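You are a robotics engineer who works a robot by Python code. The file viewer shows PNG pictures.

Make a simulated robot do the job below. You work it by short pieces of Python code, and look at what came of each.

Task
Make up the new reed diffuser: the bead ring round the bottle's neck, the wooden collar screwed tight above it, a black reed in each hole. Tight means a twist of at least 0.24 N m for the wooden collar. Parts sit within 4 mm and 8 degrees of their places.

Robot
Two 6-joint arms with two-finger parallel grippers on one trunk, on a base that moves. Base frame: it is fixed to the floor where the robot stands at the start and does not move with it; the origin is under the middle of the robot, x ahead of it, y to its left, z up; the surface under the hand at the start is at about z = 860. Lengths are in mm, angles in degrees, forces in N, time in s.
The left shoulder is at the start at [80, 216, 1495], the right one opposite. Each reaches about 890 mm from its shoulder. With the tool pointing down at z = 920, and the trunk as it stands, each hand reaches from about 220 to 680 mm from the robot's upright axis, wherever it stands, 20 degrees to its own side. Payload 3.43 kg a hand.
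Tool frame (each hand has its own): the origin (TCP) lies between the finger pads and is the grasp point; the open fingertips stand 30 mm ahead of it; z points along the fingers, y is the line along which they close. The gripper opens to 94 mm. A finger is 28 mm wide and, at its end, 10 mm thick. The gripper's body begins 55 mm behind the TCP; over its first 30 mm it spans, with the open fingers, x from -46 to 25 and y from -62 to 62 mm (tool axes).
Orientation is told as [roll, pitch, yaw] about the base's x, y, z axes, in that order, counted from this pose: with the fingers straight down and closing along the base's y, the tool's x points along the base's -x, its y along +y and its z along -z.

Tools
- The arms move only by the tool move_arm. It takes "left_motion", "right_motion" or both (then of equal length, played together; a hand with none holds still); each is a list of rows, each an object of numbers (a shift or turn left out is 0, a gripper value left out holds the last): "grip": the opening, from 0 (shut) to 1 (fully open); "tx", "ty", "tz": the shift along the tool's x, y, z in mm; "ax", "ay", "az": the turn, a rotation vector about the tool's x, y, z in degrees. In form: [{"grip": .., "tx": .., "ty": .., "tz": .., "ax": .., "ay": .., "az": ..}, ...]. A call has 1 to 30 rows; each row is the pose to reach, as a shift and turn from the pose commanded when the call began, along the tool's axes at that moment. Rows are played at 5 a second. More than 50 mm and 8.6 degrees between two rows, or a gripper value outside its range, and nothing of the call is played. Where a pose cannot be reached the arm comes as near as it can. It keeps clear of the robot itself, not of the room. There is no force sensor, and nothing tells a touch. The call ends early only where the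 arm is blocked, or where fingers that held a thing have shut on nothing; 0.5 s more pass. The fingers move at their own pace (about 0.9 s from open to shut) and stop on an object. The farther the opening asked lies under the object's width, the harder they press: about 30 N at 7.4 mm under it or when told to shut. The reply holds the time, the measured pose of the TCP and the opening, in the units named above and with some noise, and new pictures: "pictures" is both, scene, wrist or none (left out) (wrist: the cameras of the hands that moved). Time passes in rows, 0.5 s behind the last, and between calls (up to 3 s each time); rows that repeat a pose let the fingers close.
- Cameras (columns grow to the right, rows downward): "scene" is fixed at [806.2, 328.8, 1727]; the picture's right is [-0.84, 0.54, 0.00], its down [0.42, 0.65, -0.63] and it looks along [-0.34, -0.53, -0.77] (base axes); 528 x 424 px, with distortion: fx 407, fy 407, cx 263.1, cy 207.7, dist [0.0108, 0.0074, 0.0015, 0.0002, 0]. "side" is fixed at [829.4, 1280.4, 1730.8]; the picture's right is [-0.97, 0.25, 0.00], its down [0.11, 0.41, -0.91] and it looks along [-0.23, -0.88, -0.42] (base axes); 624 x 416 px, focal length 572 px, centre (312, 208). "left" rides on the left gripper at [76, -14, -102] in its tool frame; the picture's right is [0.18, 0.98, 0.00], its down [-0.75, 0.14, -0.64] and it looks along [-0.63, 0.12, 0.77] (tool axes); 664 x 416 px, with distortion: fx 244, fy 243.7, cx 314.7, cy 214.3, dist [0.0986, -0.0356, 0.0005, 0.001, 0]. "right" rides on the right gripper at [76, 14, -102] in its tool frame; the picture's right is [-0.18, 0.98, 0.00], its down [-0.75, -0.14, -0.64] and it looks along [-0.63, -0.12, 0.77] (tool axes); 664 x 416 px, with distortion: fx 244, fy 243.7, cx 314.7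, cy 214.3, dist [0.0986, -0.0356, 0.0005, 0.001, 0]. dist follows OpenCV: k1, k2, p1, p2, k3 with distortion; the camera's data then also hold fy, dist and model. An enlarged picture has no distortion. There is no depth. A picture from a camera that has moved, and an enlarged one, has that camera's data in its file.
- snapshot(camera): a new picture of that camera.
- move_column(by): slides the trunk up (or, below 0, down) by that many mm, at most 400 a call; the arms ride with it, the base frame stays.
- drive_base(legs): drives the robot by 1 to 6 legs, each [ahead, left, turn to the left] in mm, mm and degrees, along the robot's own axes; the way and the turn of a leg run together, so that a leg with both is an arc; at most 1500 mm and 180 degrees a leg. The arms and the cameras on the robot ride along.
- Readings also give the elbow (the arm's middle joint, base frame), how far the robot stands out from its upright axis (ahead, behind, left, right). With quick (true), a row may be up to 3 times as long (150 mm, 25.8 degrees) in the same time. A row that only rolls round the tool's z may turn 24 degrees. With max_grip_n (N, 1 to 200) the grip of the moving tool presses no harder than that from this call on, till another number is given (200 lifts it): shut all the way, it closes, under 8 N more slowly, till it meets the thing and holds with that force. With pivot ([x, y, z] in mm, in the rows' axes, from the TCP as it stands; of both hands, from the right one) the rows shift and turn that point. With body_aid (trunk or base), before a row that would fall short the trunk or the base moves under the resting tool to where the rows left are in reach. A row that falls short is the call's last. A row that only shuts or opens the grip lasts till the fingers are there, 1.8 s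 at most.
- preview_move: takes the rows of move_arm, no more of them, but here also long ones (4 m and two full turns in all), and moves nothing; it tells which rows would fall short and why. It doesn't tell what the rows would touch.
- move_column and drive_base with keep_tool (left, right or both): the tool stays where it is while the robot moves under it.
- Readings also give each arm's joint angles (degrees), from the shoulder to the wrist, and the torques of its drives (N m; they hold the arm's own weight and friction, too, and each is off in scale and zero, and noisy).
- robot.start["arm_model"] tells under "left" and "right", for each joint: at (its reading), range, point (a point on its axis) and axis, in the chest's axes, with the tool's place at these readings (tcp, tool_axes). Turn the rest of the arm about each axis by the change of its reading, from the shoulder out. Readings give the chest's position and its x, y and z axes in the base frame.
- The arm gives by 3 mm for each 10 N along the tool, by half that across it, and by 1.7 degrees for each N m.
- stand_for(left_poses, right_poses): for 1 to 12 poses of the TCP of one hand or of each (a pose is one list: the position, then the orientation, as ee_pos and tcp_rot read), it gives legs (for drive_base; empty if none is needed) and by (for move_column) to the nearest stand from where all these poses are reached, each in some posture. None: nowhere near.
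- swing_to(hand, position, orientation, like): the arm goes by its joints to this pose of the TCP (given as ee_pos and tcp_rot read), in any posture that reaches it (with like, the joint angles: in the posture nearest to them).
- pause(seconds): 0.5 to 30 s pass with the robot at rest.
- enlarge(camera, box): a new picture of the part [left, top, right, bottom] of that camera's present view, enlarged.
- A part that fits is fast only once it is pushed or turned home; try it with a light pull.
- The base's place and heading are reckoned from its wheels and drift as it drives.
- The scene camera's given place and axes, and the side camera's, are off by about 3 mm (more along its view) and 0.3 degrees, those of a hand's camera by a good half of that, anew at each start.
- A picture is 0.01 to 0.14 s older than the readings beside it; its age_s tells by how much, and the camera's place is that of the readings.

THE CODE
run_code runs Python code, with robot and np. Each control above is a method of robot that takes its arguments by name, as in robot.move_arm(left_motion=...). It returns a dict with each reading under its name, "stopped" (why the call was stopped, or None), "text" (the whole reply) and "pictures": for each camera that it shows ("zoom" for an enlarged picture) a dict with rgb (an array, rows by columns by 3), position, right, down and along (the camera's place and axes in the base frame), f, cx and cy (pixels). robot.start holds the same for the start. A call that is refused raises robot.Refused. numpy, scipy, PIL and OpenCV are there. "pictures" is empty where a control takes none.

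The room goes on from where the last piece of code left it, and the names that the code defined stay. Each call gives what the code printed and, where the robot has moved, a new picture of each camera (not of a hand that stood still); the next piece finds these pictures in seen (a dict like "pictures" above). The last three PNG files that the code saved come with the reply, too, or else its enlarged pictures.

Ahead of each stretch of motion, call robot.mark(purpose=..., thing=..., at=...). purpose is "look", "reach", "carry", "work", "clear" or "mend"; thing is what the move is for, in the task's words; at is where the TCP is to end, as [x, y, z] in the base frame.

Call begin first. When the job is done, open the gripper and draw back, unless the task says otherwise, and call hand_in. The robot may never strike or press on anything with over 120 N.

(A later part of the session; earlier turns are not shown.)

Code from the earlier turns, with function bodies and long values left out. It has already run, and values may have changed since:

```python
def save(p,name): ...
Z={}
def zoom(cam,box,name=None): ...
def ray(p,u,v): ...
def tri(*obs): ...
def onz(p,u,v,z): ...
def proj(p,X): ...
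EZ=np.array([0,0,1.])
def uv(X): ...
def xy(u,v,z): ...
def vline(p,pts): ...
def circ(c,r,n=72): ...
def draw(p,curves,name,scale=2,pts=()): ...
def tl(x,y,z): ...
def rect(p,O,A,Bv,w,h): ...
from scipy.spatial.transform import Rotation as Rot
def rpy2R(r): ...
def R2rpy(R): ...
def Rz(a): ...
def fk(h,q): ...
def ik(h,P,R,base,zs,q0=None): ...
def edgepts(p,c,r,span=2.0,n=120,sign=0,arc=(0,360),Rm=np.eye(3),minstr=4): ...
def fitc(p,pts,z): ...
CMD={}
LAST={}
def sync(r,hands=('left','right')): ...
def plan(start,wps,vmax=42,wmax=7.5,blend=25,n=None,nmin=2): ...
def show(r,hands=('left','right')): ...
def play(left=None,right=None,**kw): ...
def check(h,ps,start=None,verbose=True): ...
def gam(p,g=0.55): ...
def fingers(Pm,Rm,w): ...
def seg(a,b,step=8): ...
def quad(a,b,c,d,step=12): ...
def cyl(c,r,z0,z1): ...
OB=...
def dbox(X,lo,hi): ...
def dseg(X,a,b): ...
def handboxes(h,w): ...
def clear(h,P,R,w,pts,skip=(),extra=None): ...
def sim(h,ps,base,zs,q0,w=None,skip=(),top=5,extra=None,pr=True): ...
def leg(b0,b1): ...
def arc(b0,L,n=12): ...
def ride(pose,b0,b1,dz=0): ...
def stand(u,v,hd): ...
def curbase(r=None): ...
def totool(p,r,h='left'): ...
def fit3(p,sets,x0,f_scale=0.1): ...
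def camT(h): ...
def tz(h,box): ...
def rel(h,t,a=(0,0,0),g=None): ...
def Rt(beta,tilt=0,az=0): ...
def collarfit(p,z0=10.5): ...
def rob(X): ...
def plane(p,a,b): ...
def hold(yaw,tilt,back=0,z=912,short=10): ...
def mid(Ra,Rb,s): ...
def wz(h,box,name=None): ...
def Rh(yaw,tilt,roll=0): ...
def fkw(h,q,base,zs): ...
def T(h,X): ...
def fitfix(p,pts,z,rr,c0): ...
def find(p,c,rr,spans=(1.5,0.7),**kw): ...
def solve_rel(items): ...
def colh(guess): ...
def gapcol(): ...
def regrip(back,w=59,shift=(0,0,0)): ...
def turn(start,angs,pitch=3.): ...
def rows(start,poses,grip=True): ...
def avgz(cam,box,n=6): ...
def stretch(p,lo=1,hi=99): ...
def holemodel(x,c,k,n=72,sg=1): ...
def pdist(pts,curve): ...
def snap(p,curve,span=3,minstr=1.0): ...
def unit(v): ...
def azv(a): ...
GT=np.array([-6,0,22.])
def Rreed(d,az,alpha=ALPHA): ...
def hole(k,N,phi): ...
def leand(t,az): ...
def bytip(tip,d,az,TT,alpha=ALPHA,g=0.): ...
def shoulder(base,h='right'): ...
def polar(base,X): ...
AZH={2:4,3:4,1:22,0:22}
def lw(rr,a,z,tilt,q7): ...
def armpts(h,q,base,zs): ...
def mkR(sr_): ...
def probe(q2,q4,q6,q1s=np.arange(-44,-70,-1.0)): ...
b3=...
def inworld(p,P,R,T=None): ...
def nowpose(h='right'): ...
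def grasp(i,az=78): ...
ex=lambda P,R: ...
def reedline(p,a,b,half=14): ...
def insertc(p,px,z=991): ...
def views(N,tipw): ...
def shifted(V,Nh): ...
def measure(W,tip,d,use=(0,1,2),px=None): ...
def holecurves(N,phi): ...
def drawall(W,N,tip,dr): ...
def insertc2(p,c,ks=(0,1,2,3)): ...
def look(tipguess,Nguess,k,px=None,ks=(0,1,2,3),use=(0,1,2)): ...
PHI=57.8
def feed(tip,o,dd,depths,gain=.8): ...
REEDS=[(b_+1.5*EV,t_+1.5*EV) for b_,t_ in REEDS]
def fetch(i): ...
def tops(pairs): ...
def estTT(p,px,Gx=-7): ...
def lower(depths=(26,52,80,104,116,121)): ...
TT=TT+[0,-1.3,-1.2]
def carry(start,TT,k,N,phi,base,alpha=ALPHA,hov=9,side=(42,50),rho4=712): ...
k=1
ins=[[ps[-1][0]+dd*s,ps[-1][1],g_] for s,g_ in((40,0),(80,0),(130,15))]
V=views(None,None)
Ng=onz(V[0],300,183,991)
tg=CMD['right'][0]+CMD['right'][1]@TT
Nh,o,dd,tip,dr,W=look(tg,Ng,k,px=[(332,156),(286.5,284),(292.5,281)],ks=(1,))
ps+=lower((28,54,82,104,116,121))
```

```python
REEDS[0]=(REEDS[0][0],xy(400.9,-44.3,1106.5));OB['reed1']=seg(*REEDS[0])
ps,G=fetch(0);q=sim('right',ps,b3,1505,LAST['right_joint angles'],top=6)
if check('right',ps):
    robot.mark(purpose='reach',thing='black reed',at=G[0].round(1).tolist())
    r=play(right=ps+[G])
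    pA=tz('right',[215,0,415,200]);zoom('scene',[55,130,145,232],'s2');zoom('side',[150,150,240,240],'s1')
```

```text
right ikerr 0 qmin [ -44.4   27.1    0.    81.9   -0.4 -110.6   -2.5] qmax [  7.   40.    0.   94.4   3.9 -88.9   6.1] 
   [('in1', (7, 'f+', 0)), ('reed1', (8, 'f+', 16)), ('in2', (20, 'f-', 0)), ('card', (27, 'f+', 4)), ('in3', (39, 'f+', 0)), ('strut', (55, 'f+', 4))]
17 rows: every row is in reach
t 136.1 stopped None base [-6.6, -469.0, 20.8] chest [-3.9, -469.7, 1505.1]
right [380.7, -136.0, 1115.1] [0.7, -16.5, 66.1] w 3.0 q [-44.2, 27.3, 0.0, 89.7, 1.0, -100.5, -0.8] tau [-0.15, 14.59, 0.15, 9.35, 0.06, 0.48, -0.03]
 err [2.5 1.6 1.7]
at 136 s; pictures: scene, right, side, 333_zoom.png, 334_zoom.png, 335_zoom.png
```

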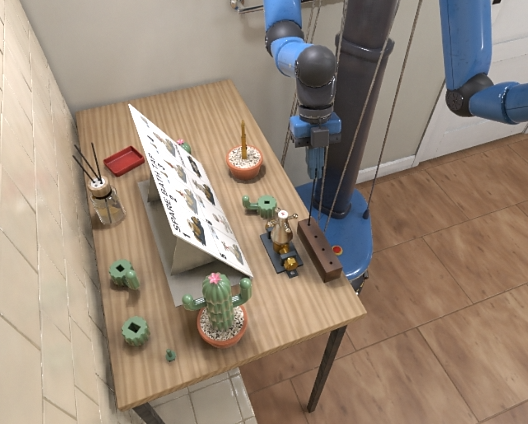

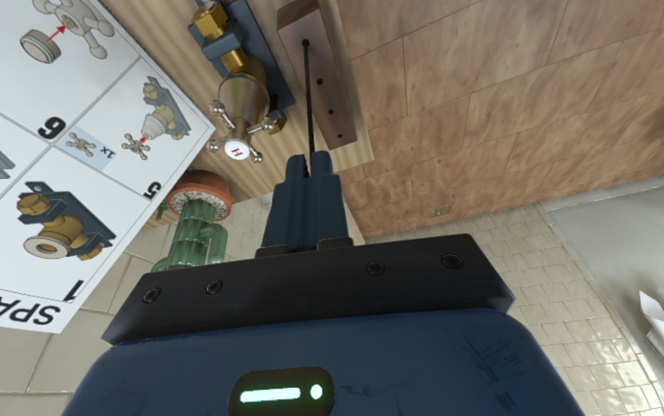

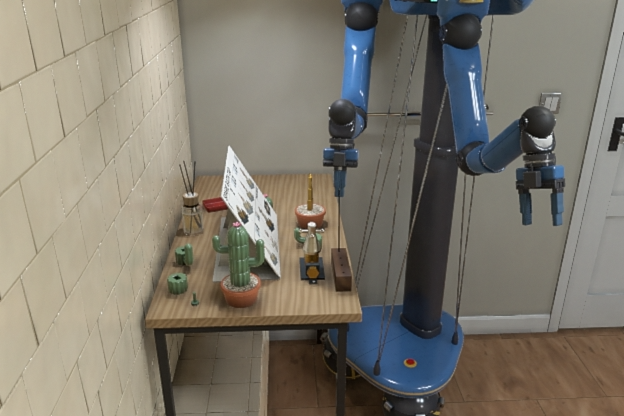

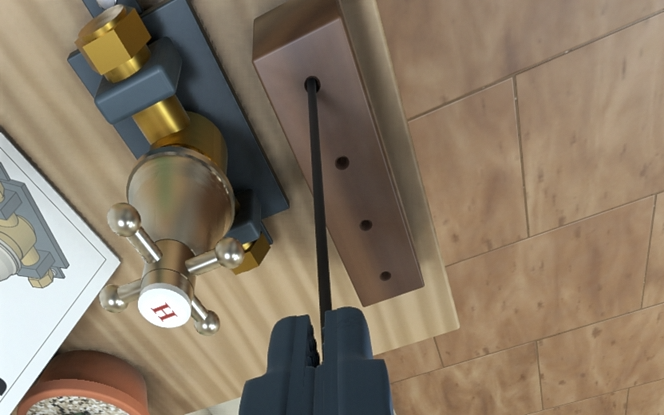

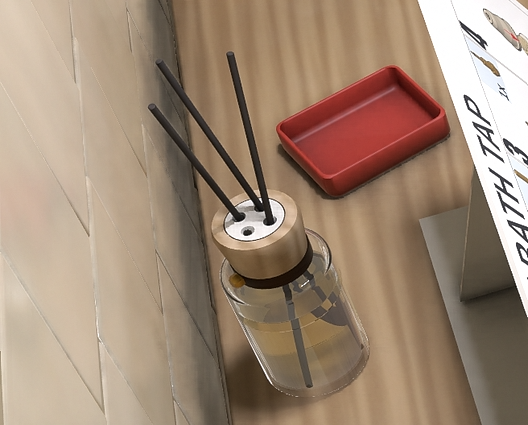

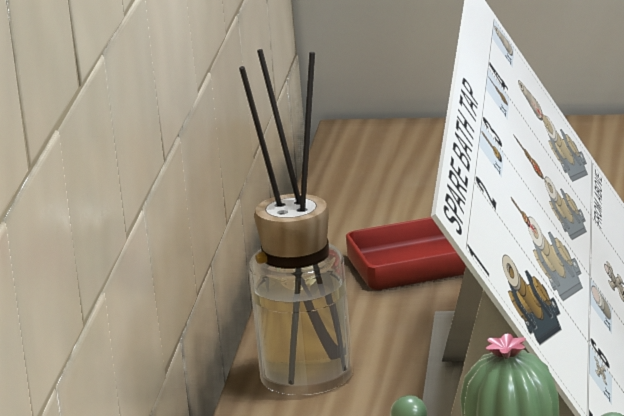

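```python
tops([(2,(160,63.5),(260.5,50.5)),(3,(152,107),(242,67.5)),(1,(230,54),(312,53.5))])
TT,dT=estTT(pA,(312.5,85));al=np.degrees(np.arctan2(dT[0],dT[2]));TT=TT+[0,-1.0,-1.2];print(TT,al)
k=0;o,dd=hole(k,Nh,PHI)
for az in(22,10,0):
    AZH[0]=az
    ps=carry(CMD['right'],TT,k,Nh,PHI,b3,alpha=al,side=(38,42))
    ins=[[ps[-1][0]+dd*s,ps[-1][1],g_] for s,g_ in((40,0),(80,0),(130,15))]
    q=sim('right',ps+ins,b3,1505,LAST['right_joint angles'],4,skip=['reed1','block','edge'],extra=ex,top=6)
    check('right',ps+ins)
```

```text
hole 2 top [ 14.3 -20.4 109.4] [0.2, 0.2] out 111.8 off axis 1.9
hole 3 top [ 20.9  14.7 110.1] [0.0, 0.0] out 112.6 off axis 2.1
hole 1 top [-21.8 -16.6 108. ] [0.1, 0.1] out 111.0 off axis 3.3
[ 60.39863736   0.58982332 240.69746734] 17.040317281126484
right ikerr 0 qmin [ -44.4   27.8    0.    48.2  -13.1 -111.8   -0.5] qmax [ -0.5  75.8   0.   93.7   0.9 -86.5   8.1] 
   [('in1', (5, 'f-', 24)), ('in3', (11, 'reed', 24)), ('in2', (16, 'reed', 24)), ('card', (32, 'reed', 13)), ('tap', (33, 'reed', 3)), ('wall', (51, 'reed', 24))]
25 rows: every row is in reach
right ikerr 0 qmin [ -44.4   27.8    0.    48.3  -17.1 -111.8   -0.5] qmax [ -1.9  75.8   0.   93.7   0.9 -86.8  21.3] 
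   [('in1', (6, 'f-', 24)), ('in3', (11, 'reed', 24)), ('in2', (16, 'reed', 24)), ('card', (32, 'reed', 13)), ('tap', (33, 'reed', 3)), ('wall', (51, 'reed', 24))]
25 rows: every row is in reach
right ikerr 0 qmin [ -44.4   27.8    0.    48.5  -20.2 -111.8   -0.5] qmax [ -3.   75.8   0.   93.8   0.9 -87.3  32.4] 
   [('in1', (8, 'f-', 25)), ('in3', (11, 'reed', 25)), ('in2', (16, 'reed', 25)), ('card', (32, 'reed', 13)), ('tap', (33, 'reed', 3)), ('wall', (51, 'reed', 25))]
26 rows: every row is in reach
at 136 s; pictures: scene, side
```

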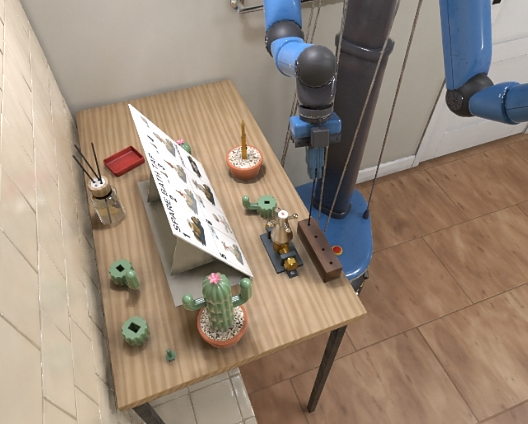

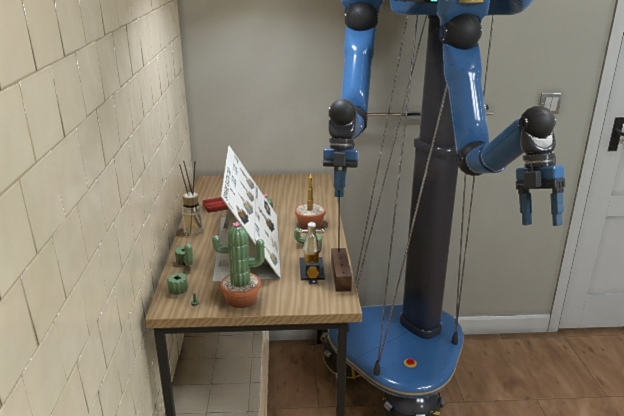

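```python
AZH[0]=6
ps=carry(CMD['right'],TT,k,Nh,PHI,b3,alpha=al,side=(38,42))
if check('right',ps):
    robot.mark(purpose='carry',thing='black reed',at=(ps[-1][0]+dd*137).round(1).tolist())
    r=play(right=ps)
    V=views(None,None)
```

```text
22 rows: every row is in reach
t 141.0 stopped None base [-6.6, -469.0, 20.8] chest [-4.0, -469.9, 1505.2]
right [741.1, -431.4, 1241.4] [-6.7, -24.7, -2.9] w 2.9 q [-4.5, 45.0, 0.0, 80.1, -18.0, -105.2, 21.8] tau [-0.62, 18.11, -0.1, 8.56, -0.32, 0.51, -0.05]
 err [ 2.2  0.9 -0.9]
at 141 s; pictures: scene, right, side, 343_zoom.png, 344_zoom.png, 345_zoom.png
```

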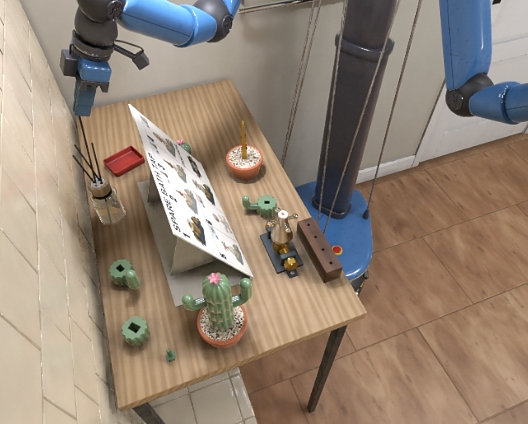

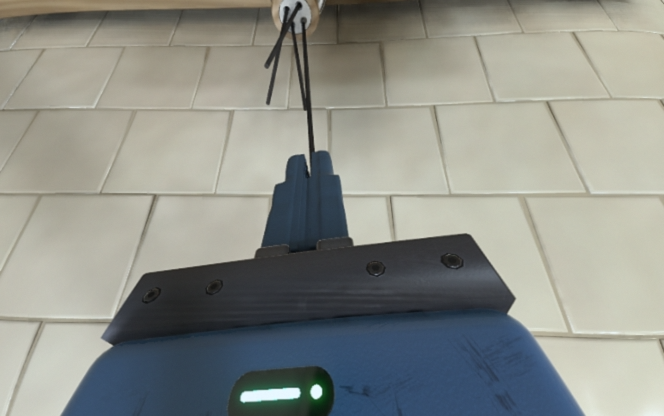

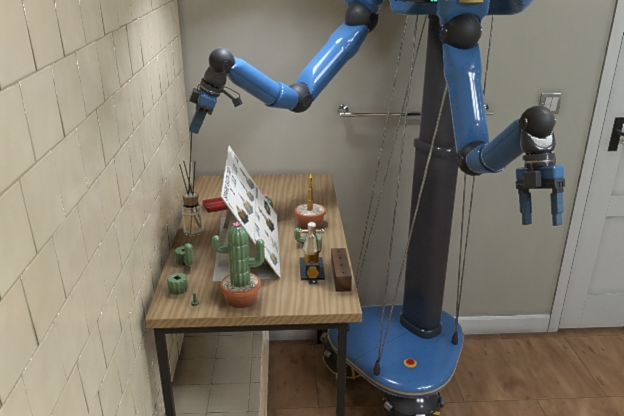

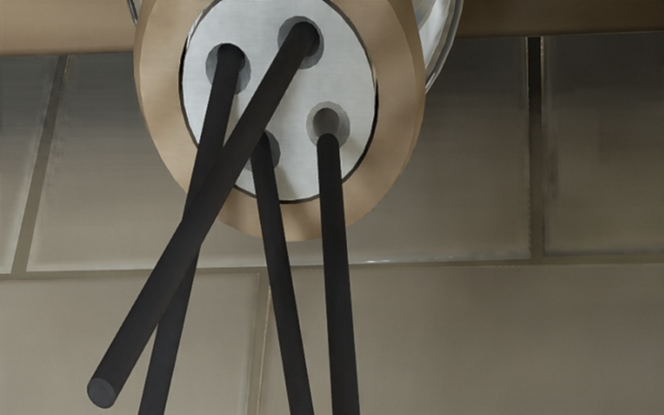

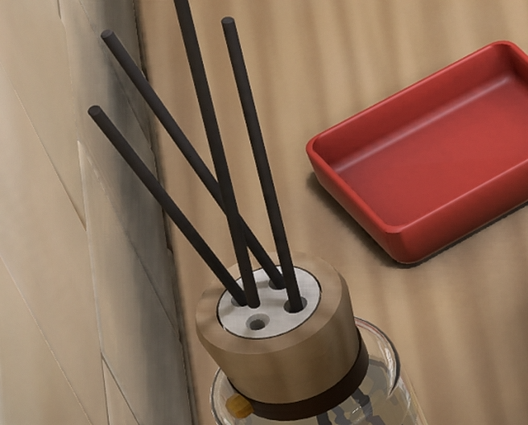

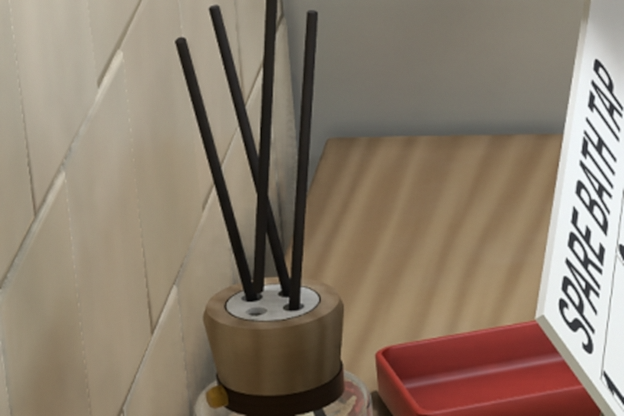

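```python
Ng=onz(V[0],278,97,991);tg=CMD['right'][0]+CMD['right'][1]@TT
Nh,o,dd,tip,dr,W=look(tg,Ng,k,px=[(328,133),(254,307),(257,293)],ks=(0,))
```

```text
N [ 858.7 -299.2  991. ] 0.48 along -6.2 lateral [-0.3 -0.3 -0. ] [0.5, 1.2, 1.0] angle 0.17 [ 0.01  0.07 -0.07]
at 141 s; pictures: o1.png, o2.png, o3.png
```

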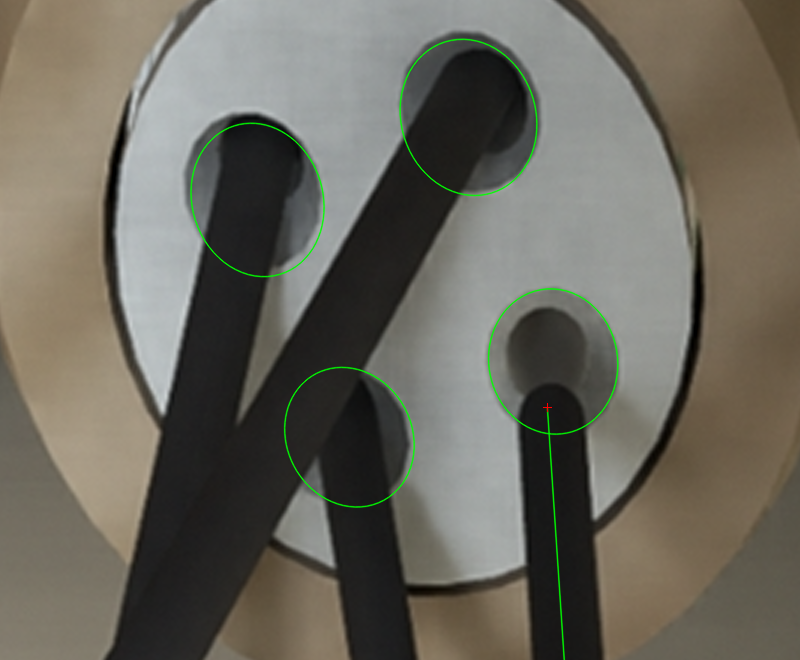

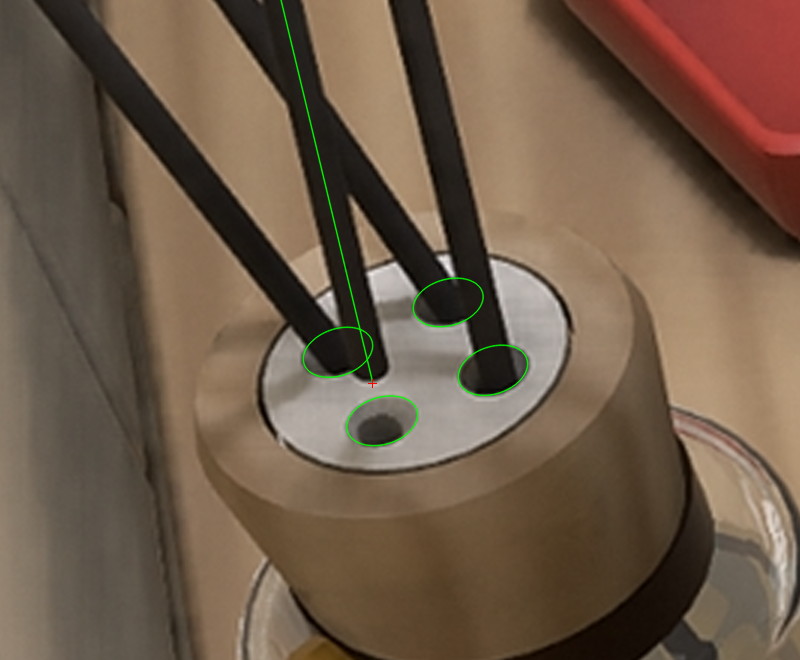

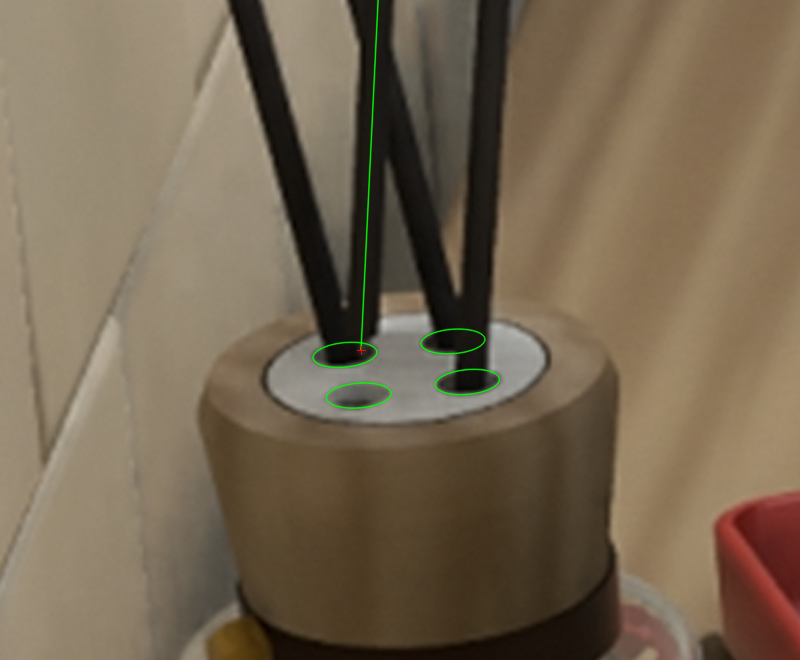

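```python
tip,res,_,_=measure(W,tip-dd*2,dd,use=(0,1),px=[(328,133),(254,307),None]);s=(tip-o)@dd;lat=tip-o-s*dd;print(s,uv(lat),res)
print('tip in tool',CMD['right'][1].T@(tip-CMD['right'][0]))
OB.pop('reed1')
P0,ps=feed(tip,o,dd,(-4,0,5,13,29,55,83,106,119,125,128),gain=1.0)
if np.linalg.norm(lat)<1.6 and max(res)<.6 and check('right',ps):
    r=play(right=ps)
    pB=tz('right',[215,40,415,220]);zoom('scene',[55,120,155,232]);zoom('side',[150,140,240,240])
```

```text
-8.33225059919042 [-0.6  0.1 -0.1] [0.2, 0.2]
tip in tool [ 60.4669523    0.38304896 241.5370014 ]
11 rows: every row is in reach
t 143.5 stopped None base [-6.6, -469.0, 20.8] chest [-4.7, -470.2, 1504.0]
right [757.9, -448.5, 1108.0] [-6.6, -24.6, -2.8] w 2.9 q [-2.2, 39.1, 0.0, 65.9, -16.6, -85.5, 25.7] tau [0.09, 15.69, 0.05, 8.97, -0.3, 0.65, 0.0]
 err [ 1.4  0.6 -0.1]
at 143 s; pictures: scene, right, side, 352_zoom.png, 353_zoom.png, 354_zoom.png
```

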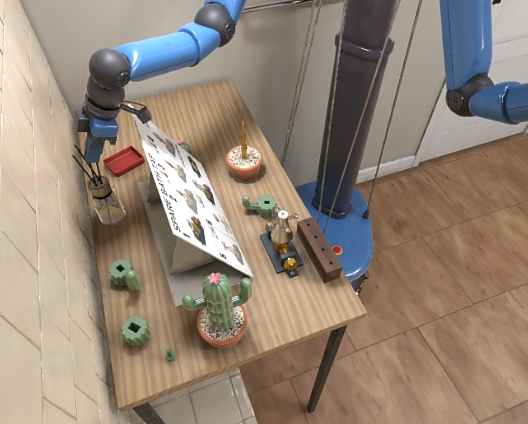

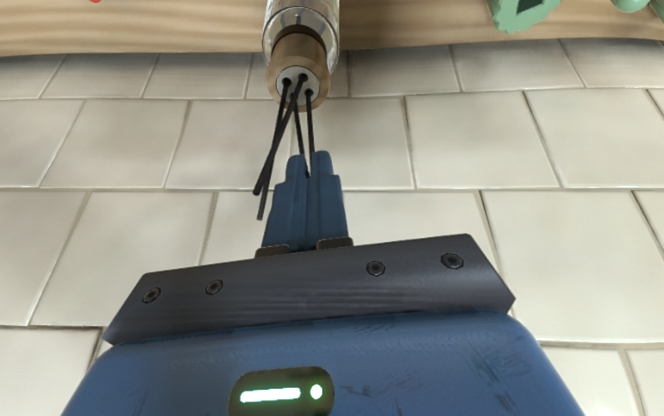

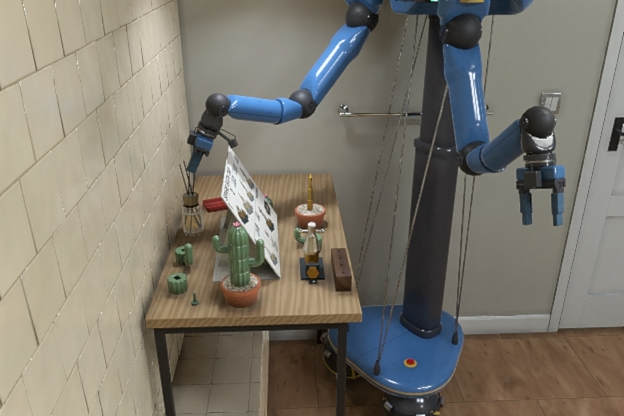

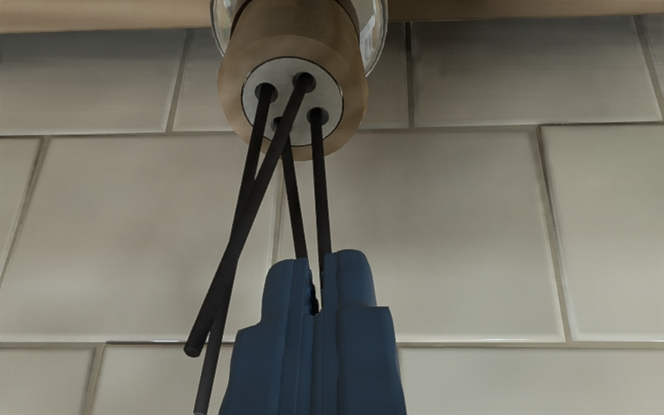

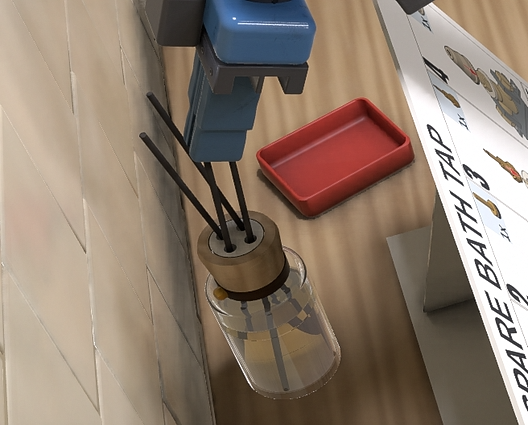

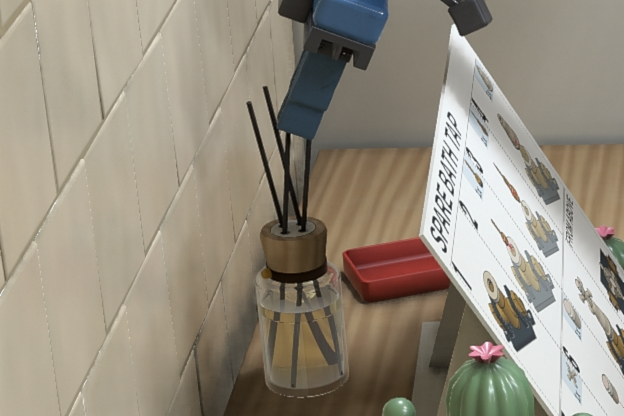

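```python
P,R,_=CMD['right'];end=P-R[:,2]*45+EZ*45
robot.mark(purpose='clear',thing='black reed',at=end.round(1).tolist())
ps=[[P,R,15.]]+plan([P,R,15.],[(P-R[:,2]*25+EZ*15,R,16),(end,R,40)],vmax=30,blend=8)
sim('right',ps,b3,1505,LAST['right_joint angles'],top=4)
if check('right',ps):
    r=play(right=ps)
    pB=tz('right',[215,20,415,200]);zoom('scene',[55,130,145,232],'s2');zoom('side',[150,150,240,240],'s1')
```

```text
right ikerr 0 qmin [  -3.6   38.6    0.    66.6  -17.6 -100.1   22.8] qmax [ -2.2  40.4   0.   79.3 -16.9 -85.8  25.9] 
   [('in1', (5, 'f-', 0)), ('in2', (17, 'f-', 0)), ('in3', (18, 'f-', 0)), ('card', (36, 'cam', 0))]
6 rows: every row is in reach
t 145.4 stopped None base [-6.6, -469.0, 20.8] chest [-3.8, -469.7, 1503.9]
right [739.7, -441.6, 1193.0] [-7.0, -24.7, -2.6] w 39.8 q [-3.7, 40.6, 0.0, 79.1, -17.5, -100.1, 22.5] tau [-0.7, 16.49, -0.16, 9.41, -0.29, 0.48, -0.04]
 err [ 1.6  1.1 -0.7]
at 145 s; pictures: scene, right, side, 358_zoom.png, 359_zoom.png, 360_zoom.png
```

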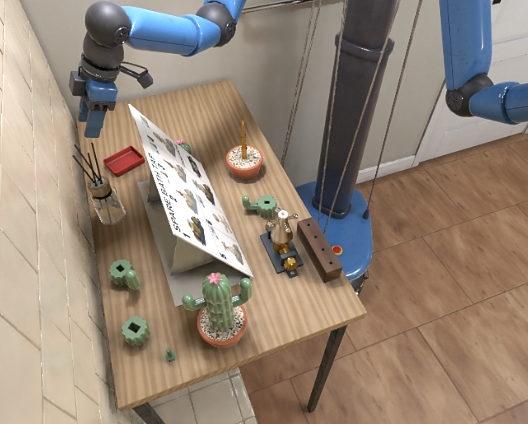

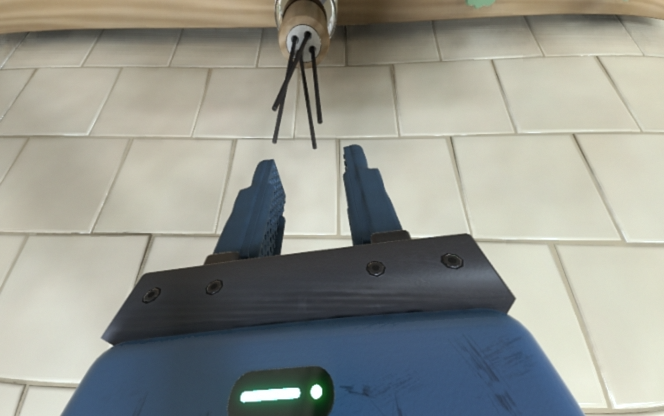

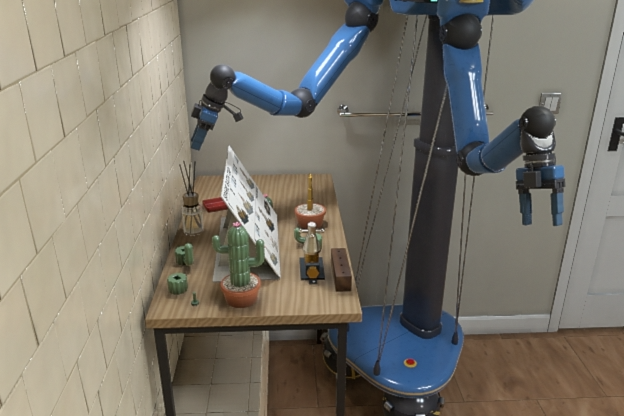

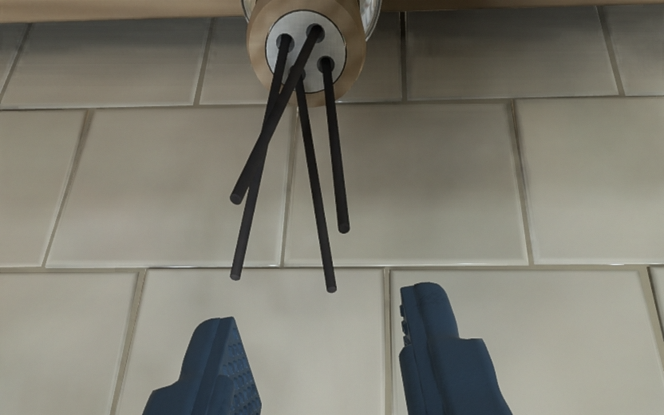

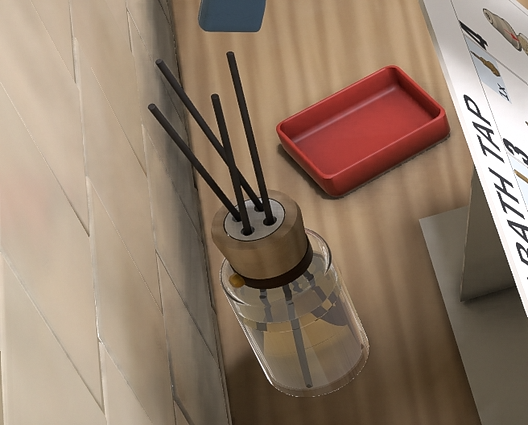

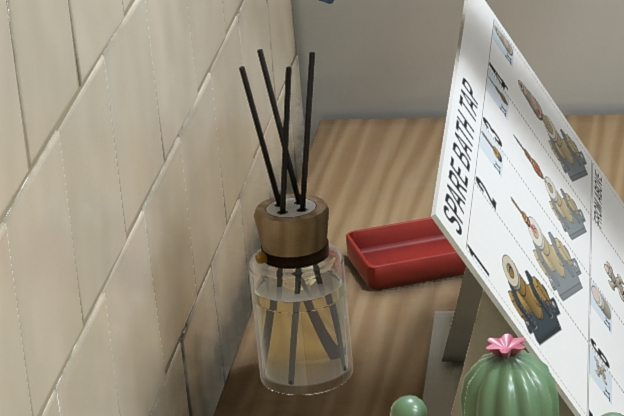

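```python
w=inworld(pB,CMD['right'][0],nowpose()[1]);Nn,e=find(w,onz(w,305.5,51,993.).astype(float),16.9,spans=(1.5,.8),sign=-1,minstr=3);print(uv(Nn),e)
W0=shifted([w,Z['s2'],Z['s1']],Nn)
for kk,h_,a_,b_ in[(2,(235.5,276),(160,63.5),(260.5,50.5)),(3,(331.5,288.5),(152,107),(242,67.5)),(1,(236.5,198.5),(230,54),(312,53.5)),(0,(344,228),(216,97),(288,67))]:
    X,e=tri((W0[0],*h_),(W0[1],*a_),(W0[2],*b_));o_,d_=hole(kk,Nn,PHI);v=X-o_
    print('hole',kk,'top',uv(X-Nn),e,'out',np.linalg.norm(v).round(1),'off axis',np.degrees(np.arccos(-unit(v)@d_)).round(1),'lean',np.degrees(np.arccos(unit(v)[2])).round(1),'dev',np.linalg.norm(v-(v@d_)*d_).round(1))
save(gam(zoom('right',[275,15,335,65]),.6),'o1.png');save(gam(zoom('side',[170,190,216,240]),.7),'o2.png');save(gam(zoom('scene',[82,170,135,228]),.7),'o3.png')
```

```text
[ 858.5 -298.1  993. ] 0.03
hole 2 top [ 14.6 -22.4 108.3] [0.2, 0.5, 0.4] out 111.0 off axis 2.8 lean 12.7 dev 5.4
hole 3 top [ 21.2  13.5 109.5] [0.1, 0.2, 0.2] out 111.8 off axis 1.8 lean 11.7 dev 3.6
hole 1 top [-22.1 -14.8 108.9] [0.2, 0.4, 0.3] out 111.6 off axis 2.7 lean 12.6 dev 5.2
hole 0 top [-11.4  19.7 111.5] [0.2, 0.7, 0.6] out 113.3 off axis 0.6 lean 10.3 dev 1.2
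at 145 s; pictures: o1.png, o2.png, o3.png
```

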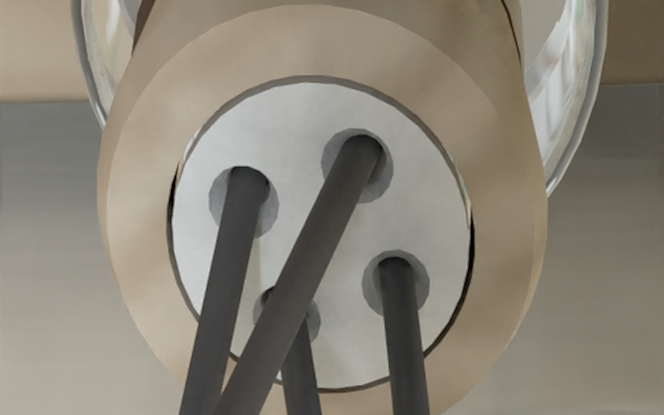

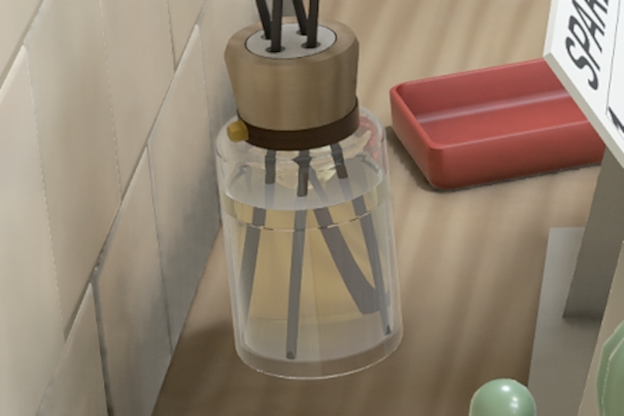

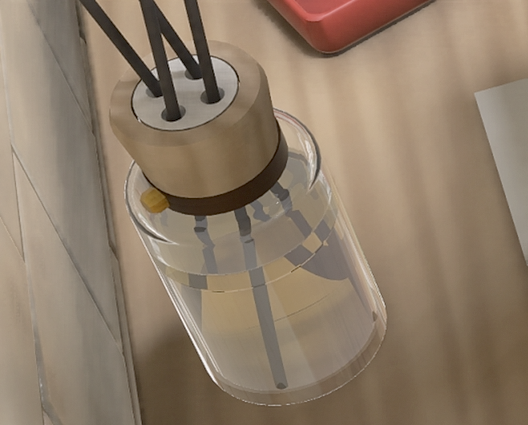

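```python
TOP={}
for kk,h_,a_,b_ in[(2,(235.5,276),(160,63.5),(260.5,50.5)),(3,(331.5,288.5),(152,107),(242,67.5)),(1,(236.5,198.5),(230,54),(312,53.5)),(0,(344,228),(216,97),(288,67))]:
    TOP[kk]=tri((W0[0],*h_),(W0[1],*a_),(W0[2],*b_))[0];OB['in%d'%kk]=seg(hole(kk,Nn,PHI)[0],TOP[kk],3)
def reseat(kk,az):
    o_,dn=hole(kk,Nn,PHI);piv=o_+dn*10;da=unit(piv-TOP[kk]);Lg=np.linalg.norm(piv-TOP[kk])-11
    Rn=Rreed(dn,az);dg=unit(da-Rn[:,1]*(da@Rn[:,1]));Rg=Rot.from_rotvec(np.cross(dn,dg)).as_matrix()@Rn
    pose=lambda d,R,L,g:[piv-d*L-R@GT,R,g]
    return pose(dg,Rg,Lg,17.),dg,[pose(dg,Rg,Lg,0.),pose(unit(dg+dn),mid(Rg,Rn,.5),Lg+3.5,0.),pose(dn,Rn,Lg+4,0.),pose(dn,Rn,Lg+2,0.),pose(dn,Rn,Lg+.2,0.)]
GB,dB,wB=reseat(1,12)
psB=plan(CMD['right'],[(GB[0]-dB*40,GB[1],18),GB],vmax=30,blend=8)
sim('right',psB+wB,b3,1504,LAST['right_joint angles'],4,top=6);check('right',psB+wB)
GC,dC,wC=reseat(2,4);st=[wB[-1][0],wB[-1][1],15.]
psC=plan(st,[(st[0]-dB*36,st[1],16),(GC[0]-dC*36,GC[1],17),GC],vmax=26,blend=6)
sim('right',psC+wC,b3,1504,LAST['right_joint angles'],4,top=6)
for G_,kk in((GB,1),(GC,2)):print((G_[1].T@(TOP[kk]-G_[0])).round(1))
```

```text
right ikerr 0 qmin [ -2.7  30.7   0.   78.1 -15.9 -99.5  16.7] qmax [  5.5  39.4   0.   85.9   0.5 -85.4  22.3] 
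   [('in1', (-1, 'f-', 6)), ('in0', (8, 'f+', 5)), ('in2', (16, 'f-', 10)), ('in3', (30, 'f+', 10)), ('card', (41, 'cam', 5)), ('strut', (67, 'cam', 5))]
11 rows: every row is in reach
right ikerr 0 qmin [  5.5  32.7   0.   49.7   0.5 -96.4  16.6] qmax [  8.5  50.9   0.   81.5   3.3 -87.7  21.6] 
   [('in2', (-2, 'f-', 12)), ('in3', (4, 'f+', 7)), ('in1', (5, 'f-', 0)), ('in0', (6, 'f+', 0)), ('wall', (26, 'box', 5)), ('card', (49, 'cam', 0))]
[-9.  -2.7 11.5]
[-9.  -4.5 11.5]
at 145 s; pictures: scene, side
```

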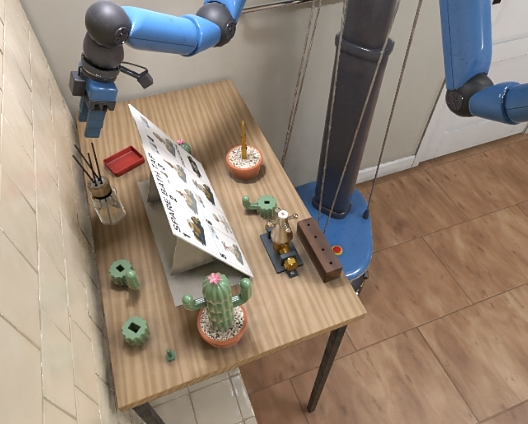

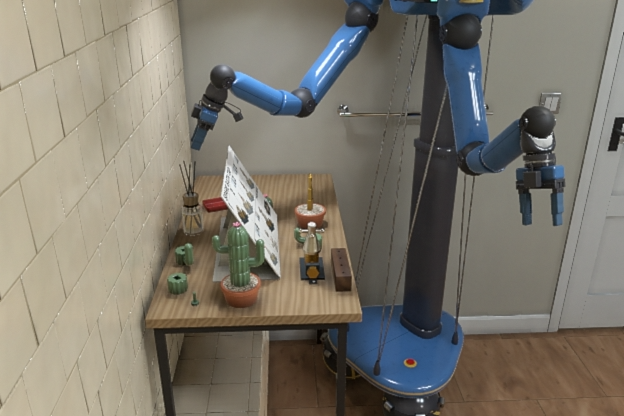

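```python
robot.mark(purpose='mend',thing='black reed',at=wB[-1][0].round(1).tolist())
sy=-1.3*GB[1][:,1]
psB=plan(CMD['right'],[(GB[0]+sy-dB*40,GB[1],18),(GB[0]+sy*.3,GB[1],17)],vmax=30,blend=8)
r=play(right=psB)
pB=tz('right',[215,40,415,220]);zoom('scene',[55,120,145,222]);zoom('side',[150,140,240,230])
w=inworld(pB,CMD['right'][0],nowpose()[1])
draw(gam(w),holecurves(Nn,PHI)+[np.array([hole(kk,Nn,PHI)[0],TOP[kk]]) for kk in range(4)],'o1.png');
```

```text
t 147.0 stopped None base [-6.6, -468.9, 20.8] chest [-4.1, -470.0, 1503.9]
right [741.2, -477.1, 1107.6] [7.9, -25.0, -3.2] w 18.0 q [5.0, 30.7, 0.0, 80.3, -0.3, -84.9, 17.0] tau [-0.58, 15.1, 0.08, 10.29, -0.03, 0.74, 0.02]
 err [ 1.1  1.5 -1.1]
at 147 s; pictures: scene, right, side, o1.png
```

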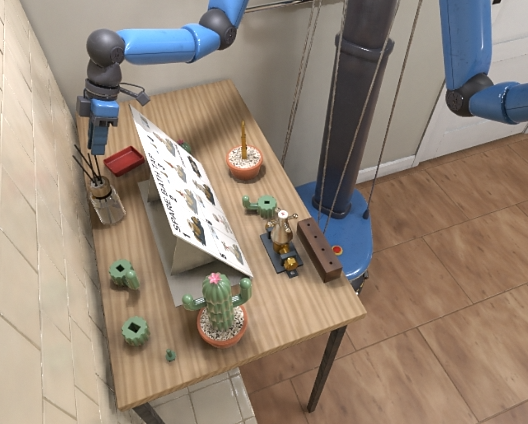

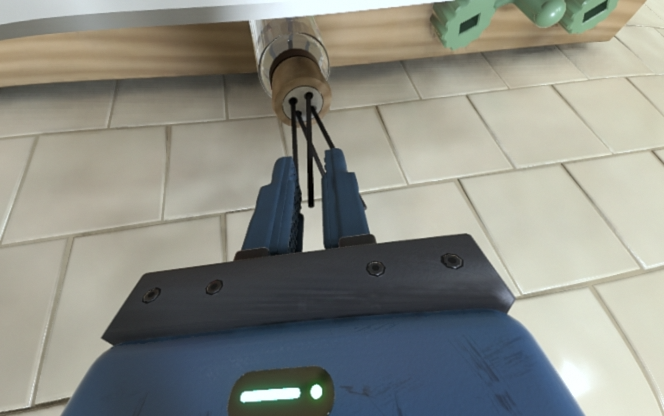

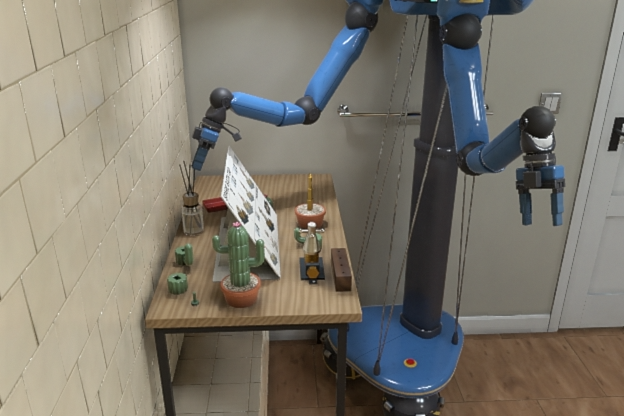

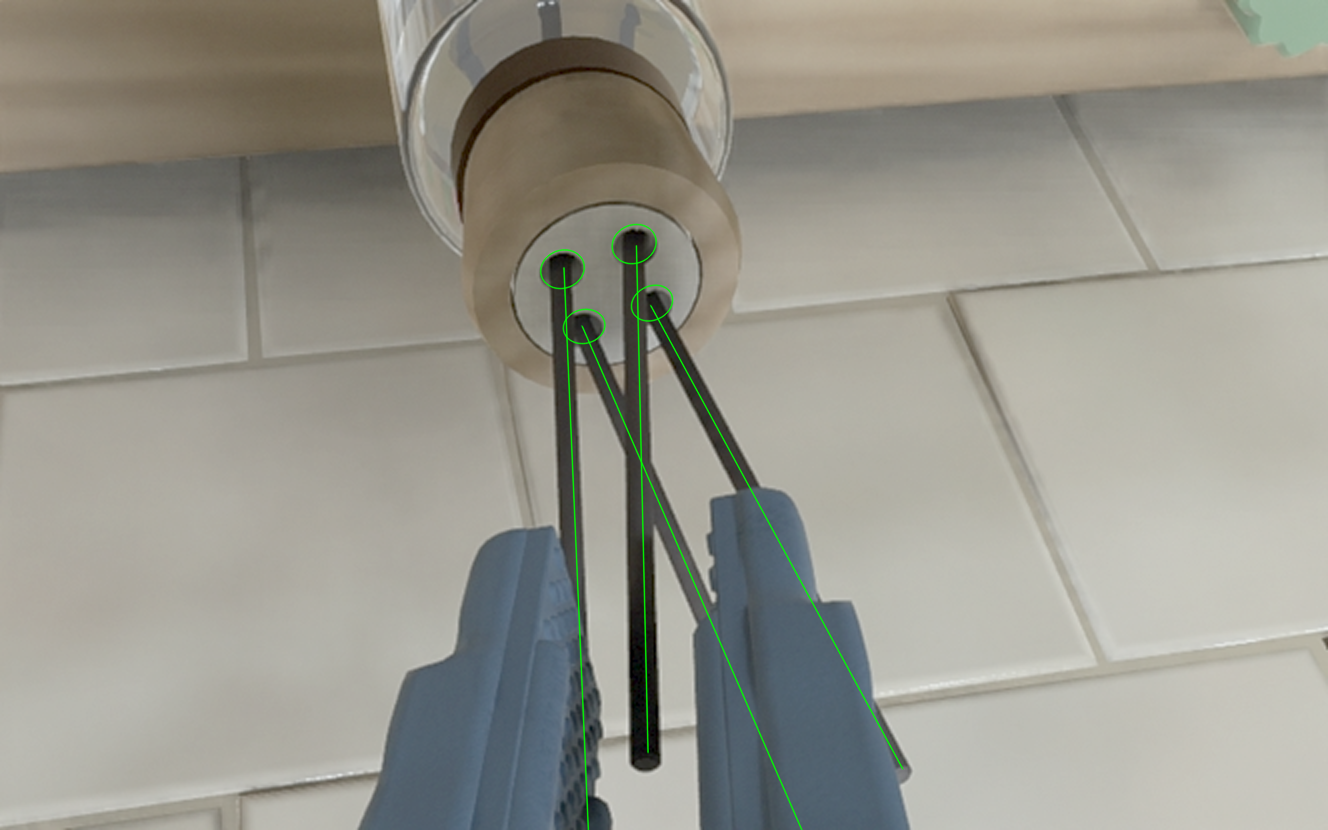

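```python
ps=[[CMD['right'][0],CMD['right'][1],0.]]+wB[1:]+[st]
sy=-2*GC[1][:,1]
psC=plan(st,[(st[0]-dB*36,st[1],16),(GC[0]+sy-dC*36,GC[1],17),(GC[0]+sy*.4,GC[1],17)],vmax=26,blend=6)
if check('right',ps+psC):
    r=play(right=ps+psC)
    pB=tz('right',[215,40,415,220]);zoom('scene',[55,130,145,232],'s2');zoom('side',[150,150,240,240],'s1')
    w=inworld(pB,CMD['right'][0],nowpose()[1])
    nom=lambda kk:np.array([hole(kk,Nn,PHI)[0],hole(kk,Nn,PHI)[0]-113*hole(kk,Nn,PHI)[1]])
    draw(gam(w),holecurves(Nn,PHI)+[np.array([hole(kk,Nn,PHI)[0],TOP[kk]]) for kk in (0,2,3)]+[nom(1)],'o1.png');save(Z['s2'],'o2.png');save(Z['s1'],'o3.png')
```

```text
14 rows: every row is in reach
t 150.8 stopped None base [-6.6, -469.0, 20.8] chest [-3.7, -469.8, 1503.9]
right [779.5, -490.2, 1109.8] [5.8, -6.5, -8.4] w 17.9 q [8.1, 50.1, 0.0, 49.0, 3.0, -90.9, 21.0] tau [-0.3, 18.75, 0.11, 10.05, 0.06, 0.2, -0.02]
 err [ 1.9  0.9 -2.2]
at 151 s; pictures: scene, right, side, o1.png, o2.png, o3.png
```

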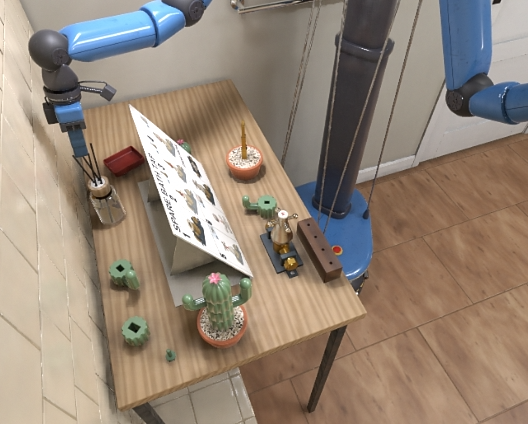

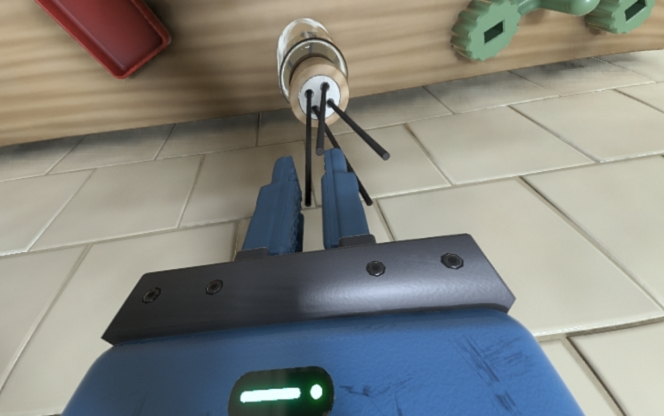

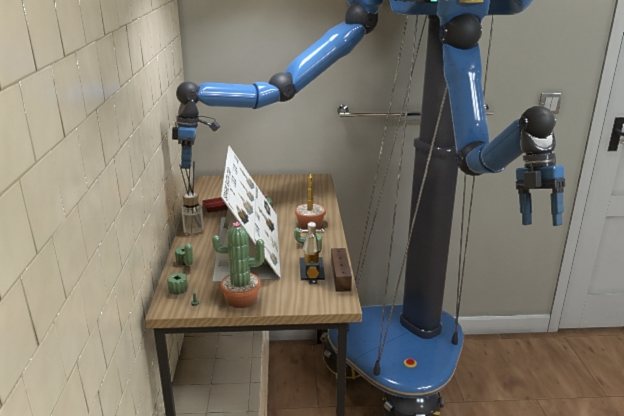

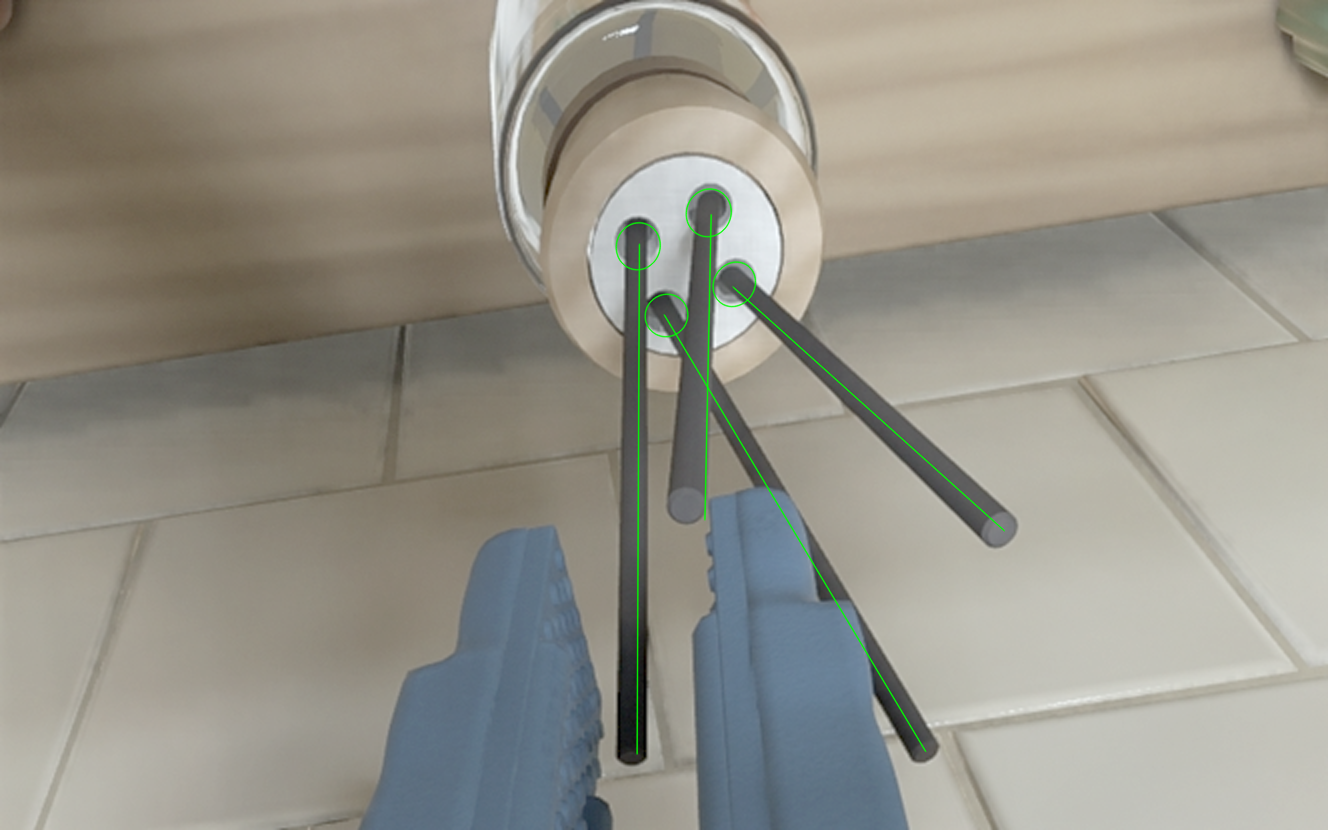

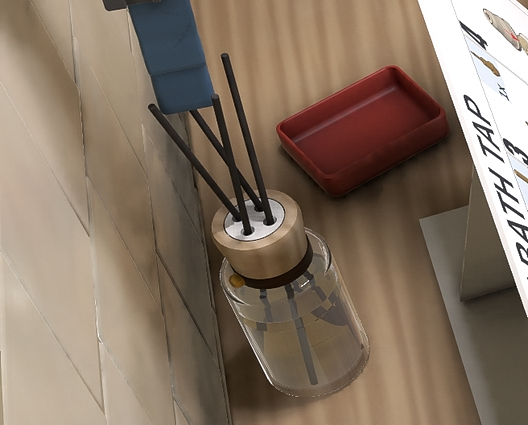

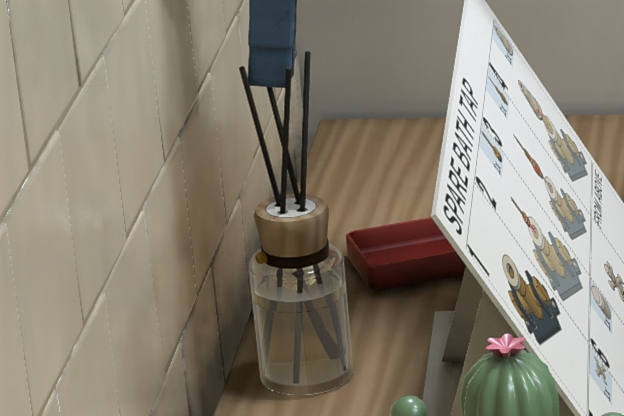

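```python
robot.mark(purpose='mend',thing='black reed',at=wC[-1][0].round(1).tolist())
st=[wC[-1][0],wC[-1][1],15.]
ps=[[CMD['right'][0],CMD['right'][1],0.]]+wC[1:]+[st]
if check('right',ps):
    r=play(right=ps)
    end=xy(700,-345,1200)
    out=plan(st,[(st[0]-st[1][:,2]*45,st[1],16),(xy(800,-325,1205),Rt(15,18,22),60),(end,Rt(25,29,30),94)],vmax=40,blend=12)
    sim('right',out,b3,1504,LAST['right_joint angles'],top=5)
    if r['stopped'] is None and r['right_grip_width']>10 and check('right',out):
        robot.mark(purpose='clear',thing='reed diffuser',at=end.round(1).tolist())
        r=play(right=out)
        pB=tz('right',[300,30,500,200]);zoom('scene',[55,130,145,232],'s2');zoom('side',[150,150,240,240],'s1')
```

```text
6 rows: every row is in reach
t 153.0 stopped None base [-6.6, -469.0, 20.8] chest [-3.9, -469.7, 1503.9]
right [777.4, -488.1, 1112.3] [6.1, -7.8, -8.5] w 14.7 q [7.8, 48.6, 0.0, 51.9, 2.9, -91.2, 21.3] tau [-0.03, 18.5, 0.19, 10.06, 0.13, 0.29, -0.03]
 err [ 2.9  1.8 -0.2]
right ikerr 0 qmin [   1.5   18.5    0.    55.5   -1.7 -109.5    5.8] qmax [  7.9  47.7   0.  118.5   2.7 -93.6  21.6] 
   [('in2', (3, 'f-', 0)), ('in3', (9, 'f+', 0)), ('in1', (10, 'f+', 0)), ('in0', (15, 'f+', 0)), ('wall', (36, 'box', 0))]
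8 rows: every row is in reach
t 155.1 stopped None base [-6.6, -469.0, 20.8] chest [-3.6, -469.5, 1503.9]
right [615.5, -481.2, 1199.9] [2.7, -28.8, 12.3] w 93.8 q [1.4, 18.7, 0.0, 118.1, -0.7, -107.9, 6.0] tau [-0.54, 11.96, 0.09, 8.44, -0.11, 0.99, 0.08]
 err [ 2.5  1.8 -0.1]
at 155 s; pictures: scene, right, side, 382_zoom.png, 383_zoom.png, 384_zoom.png
```

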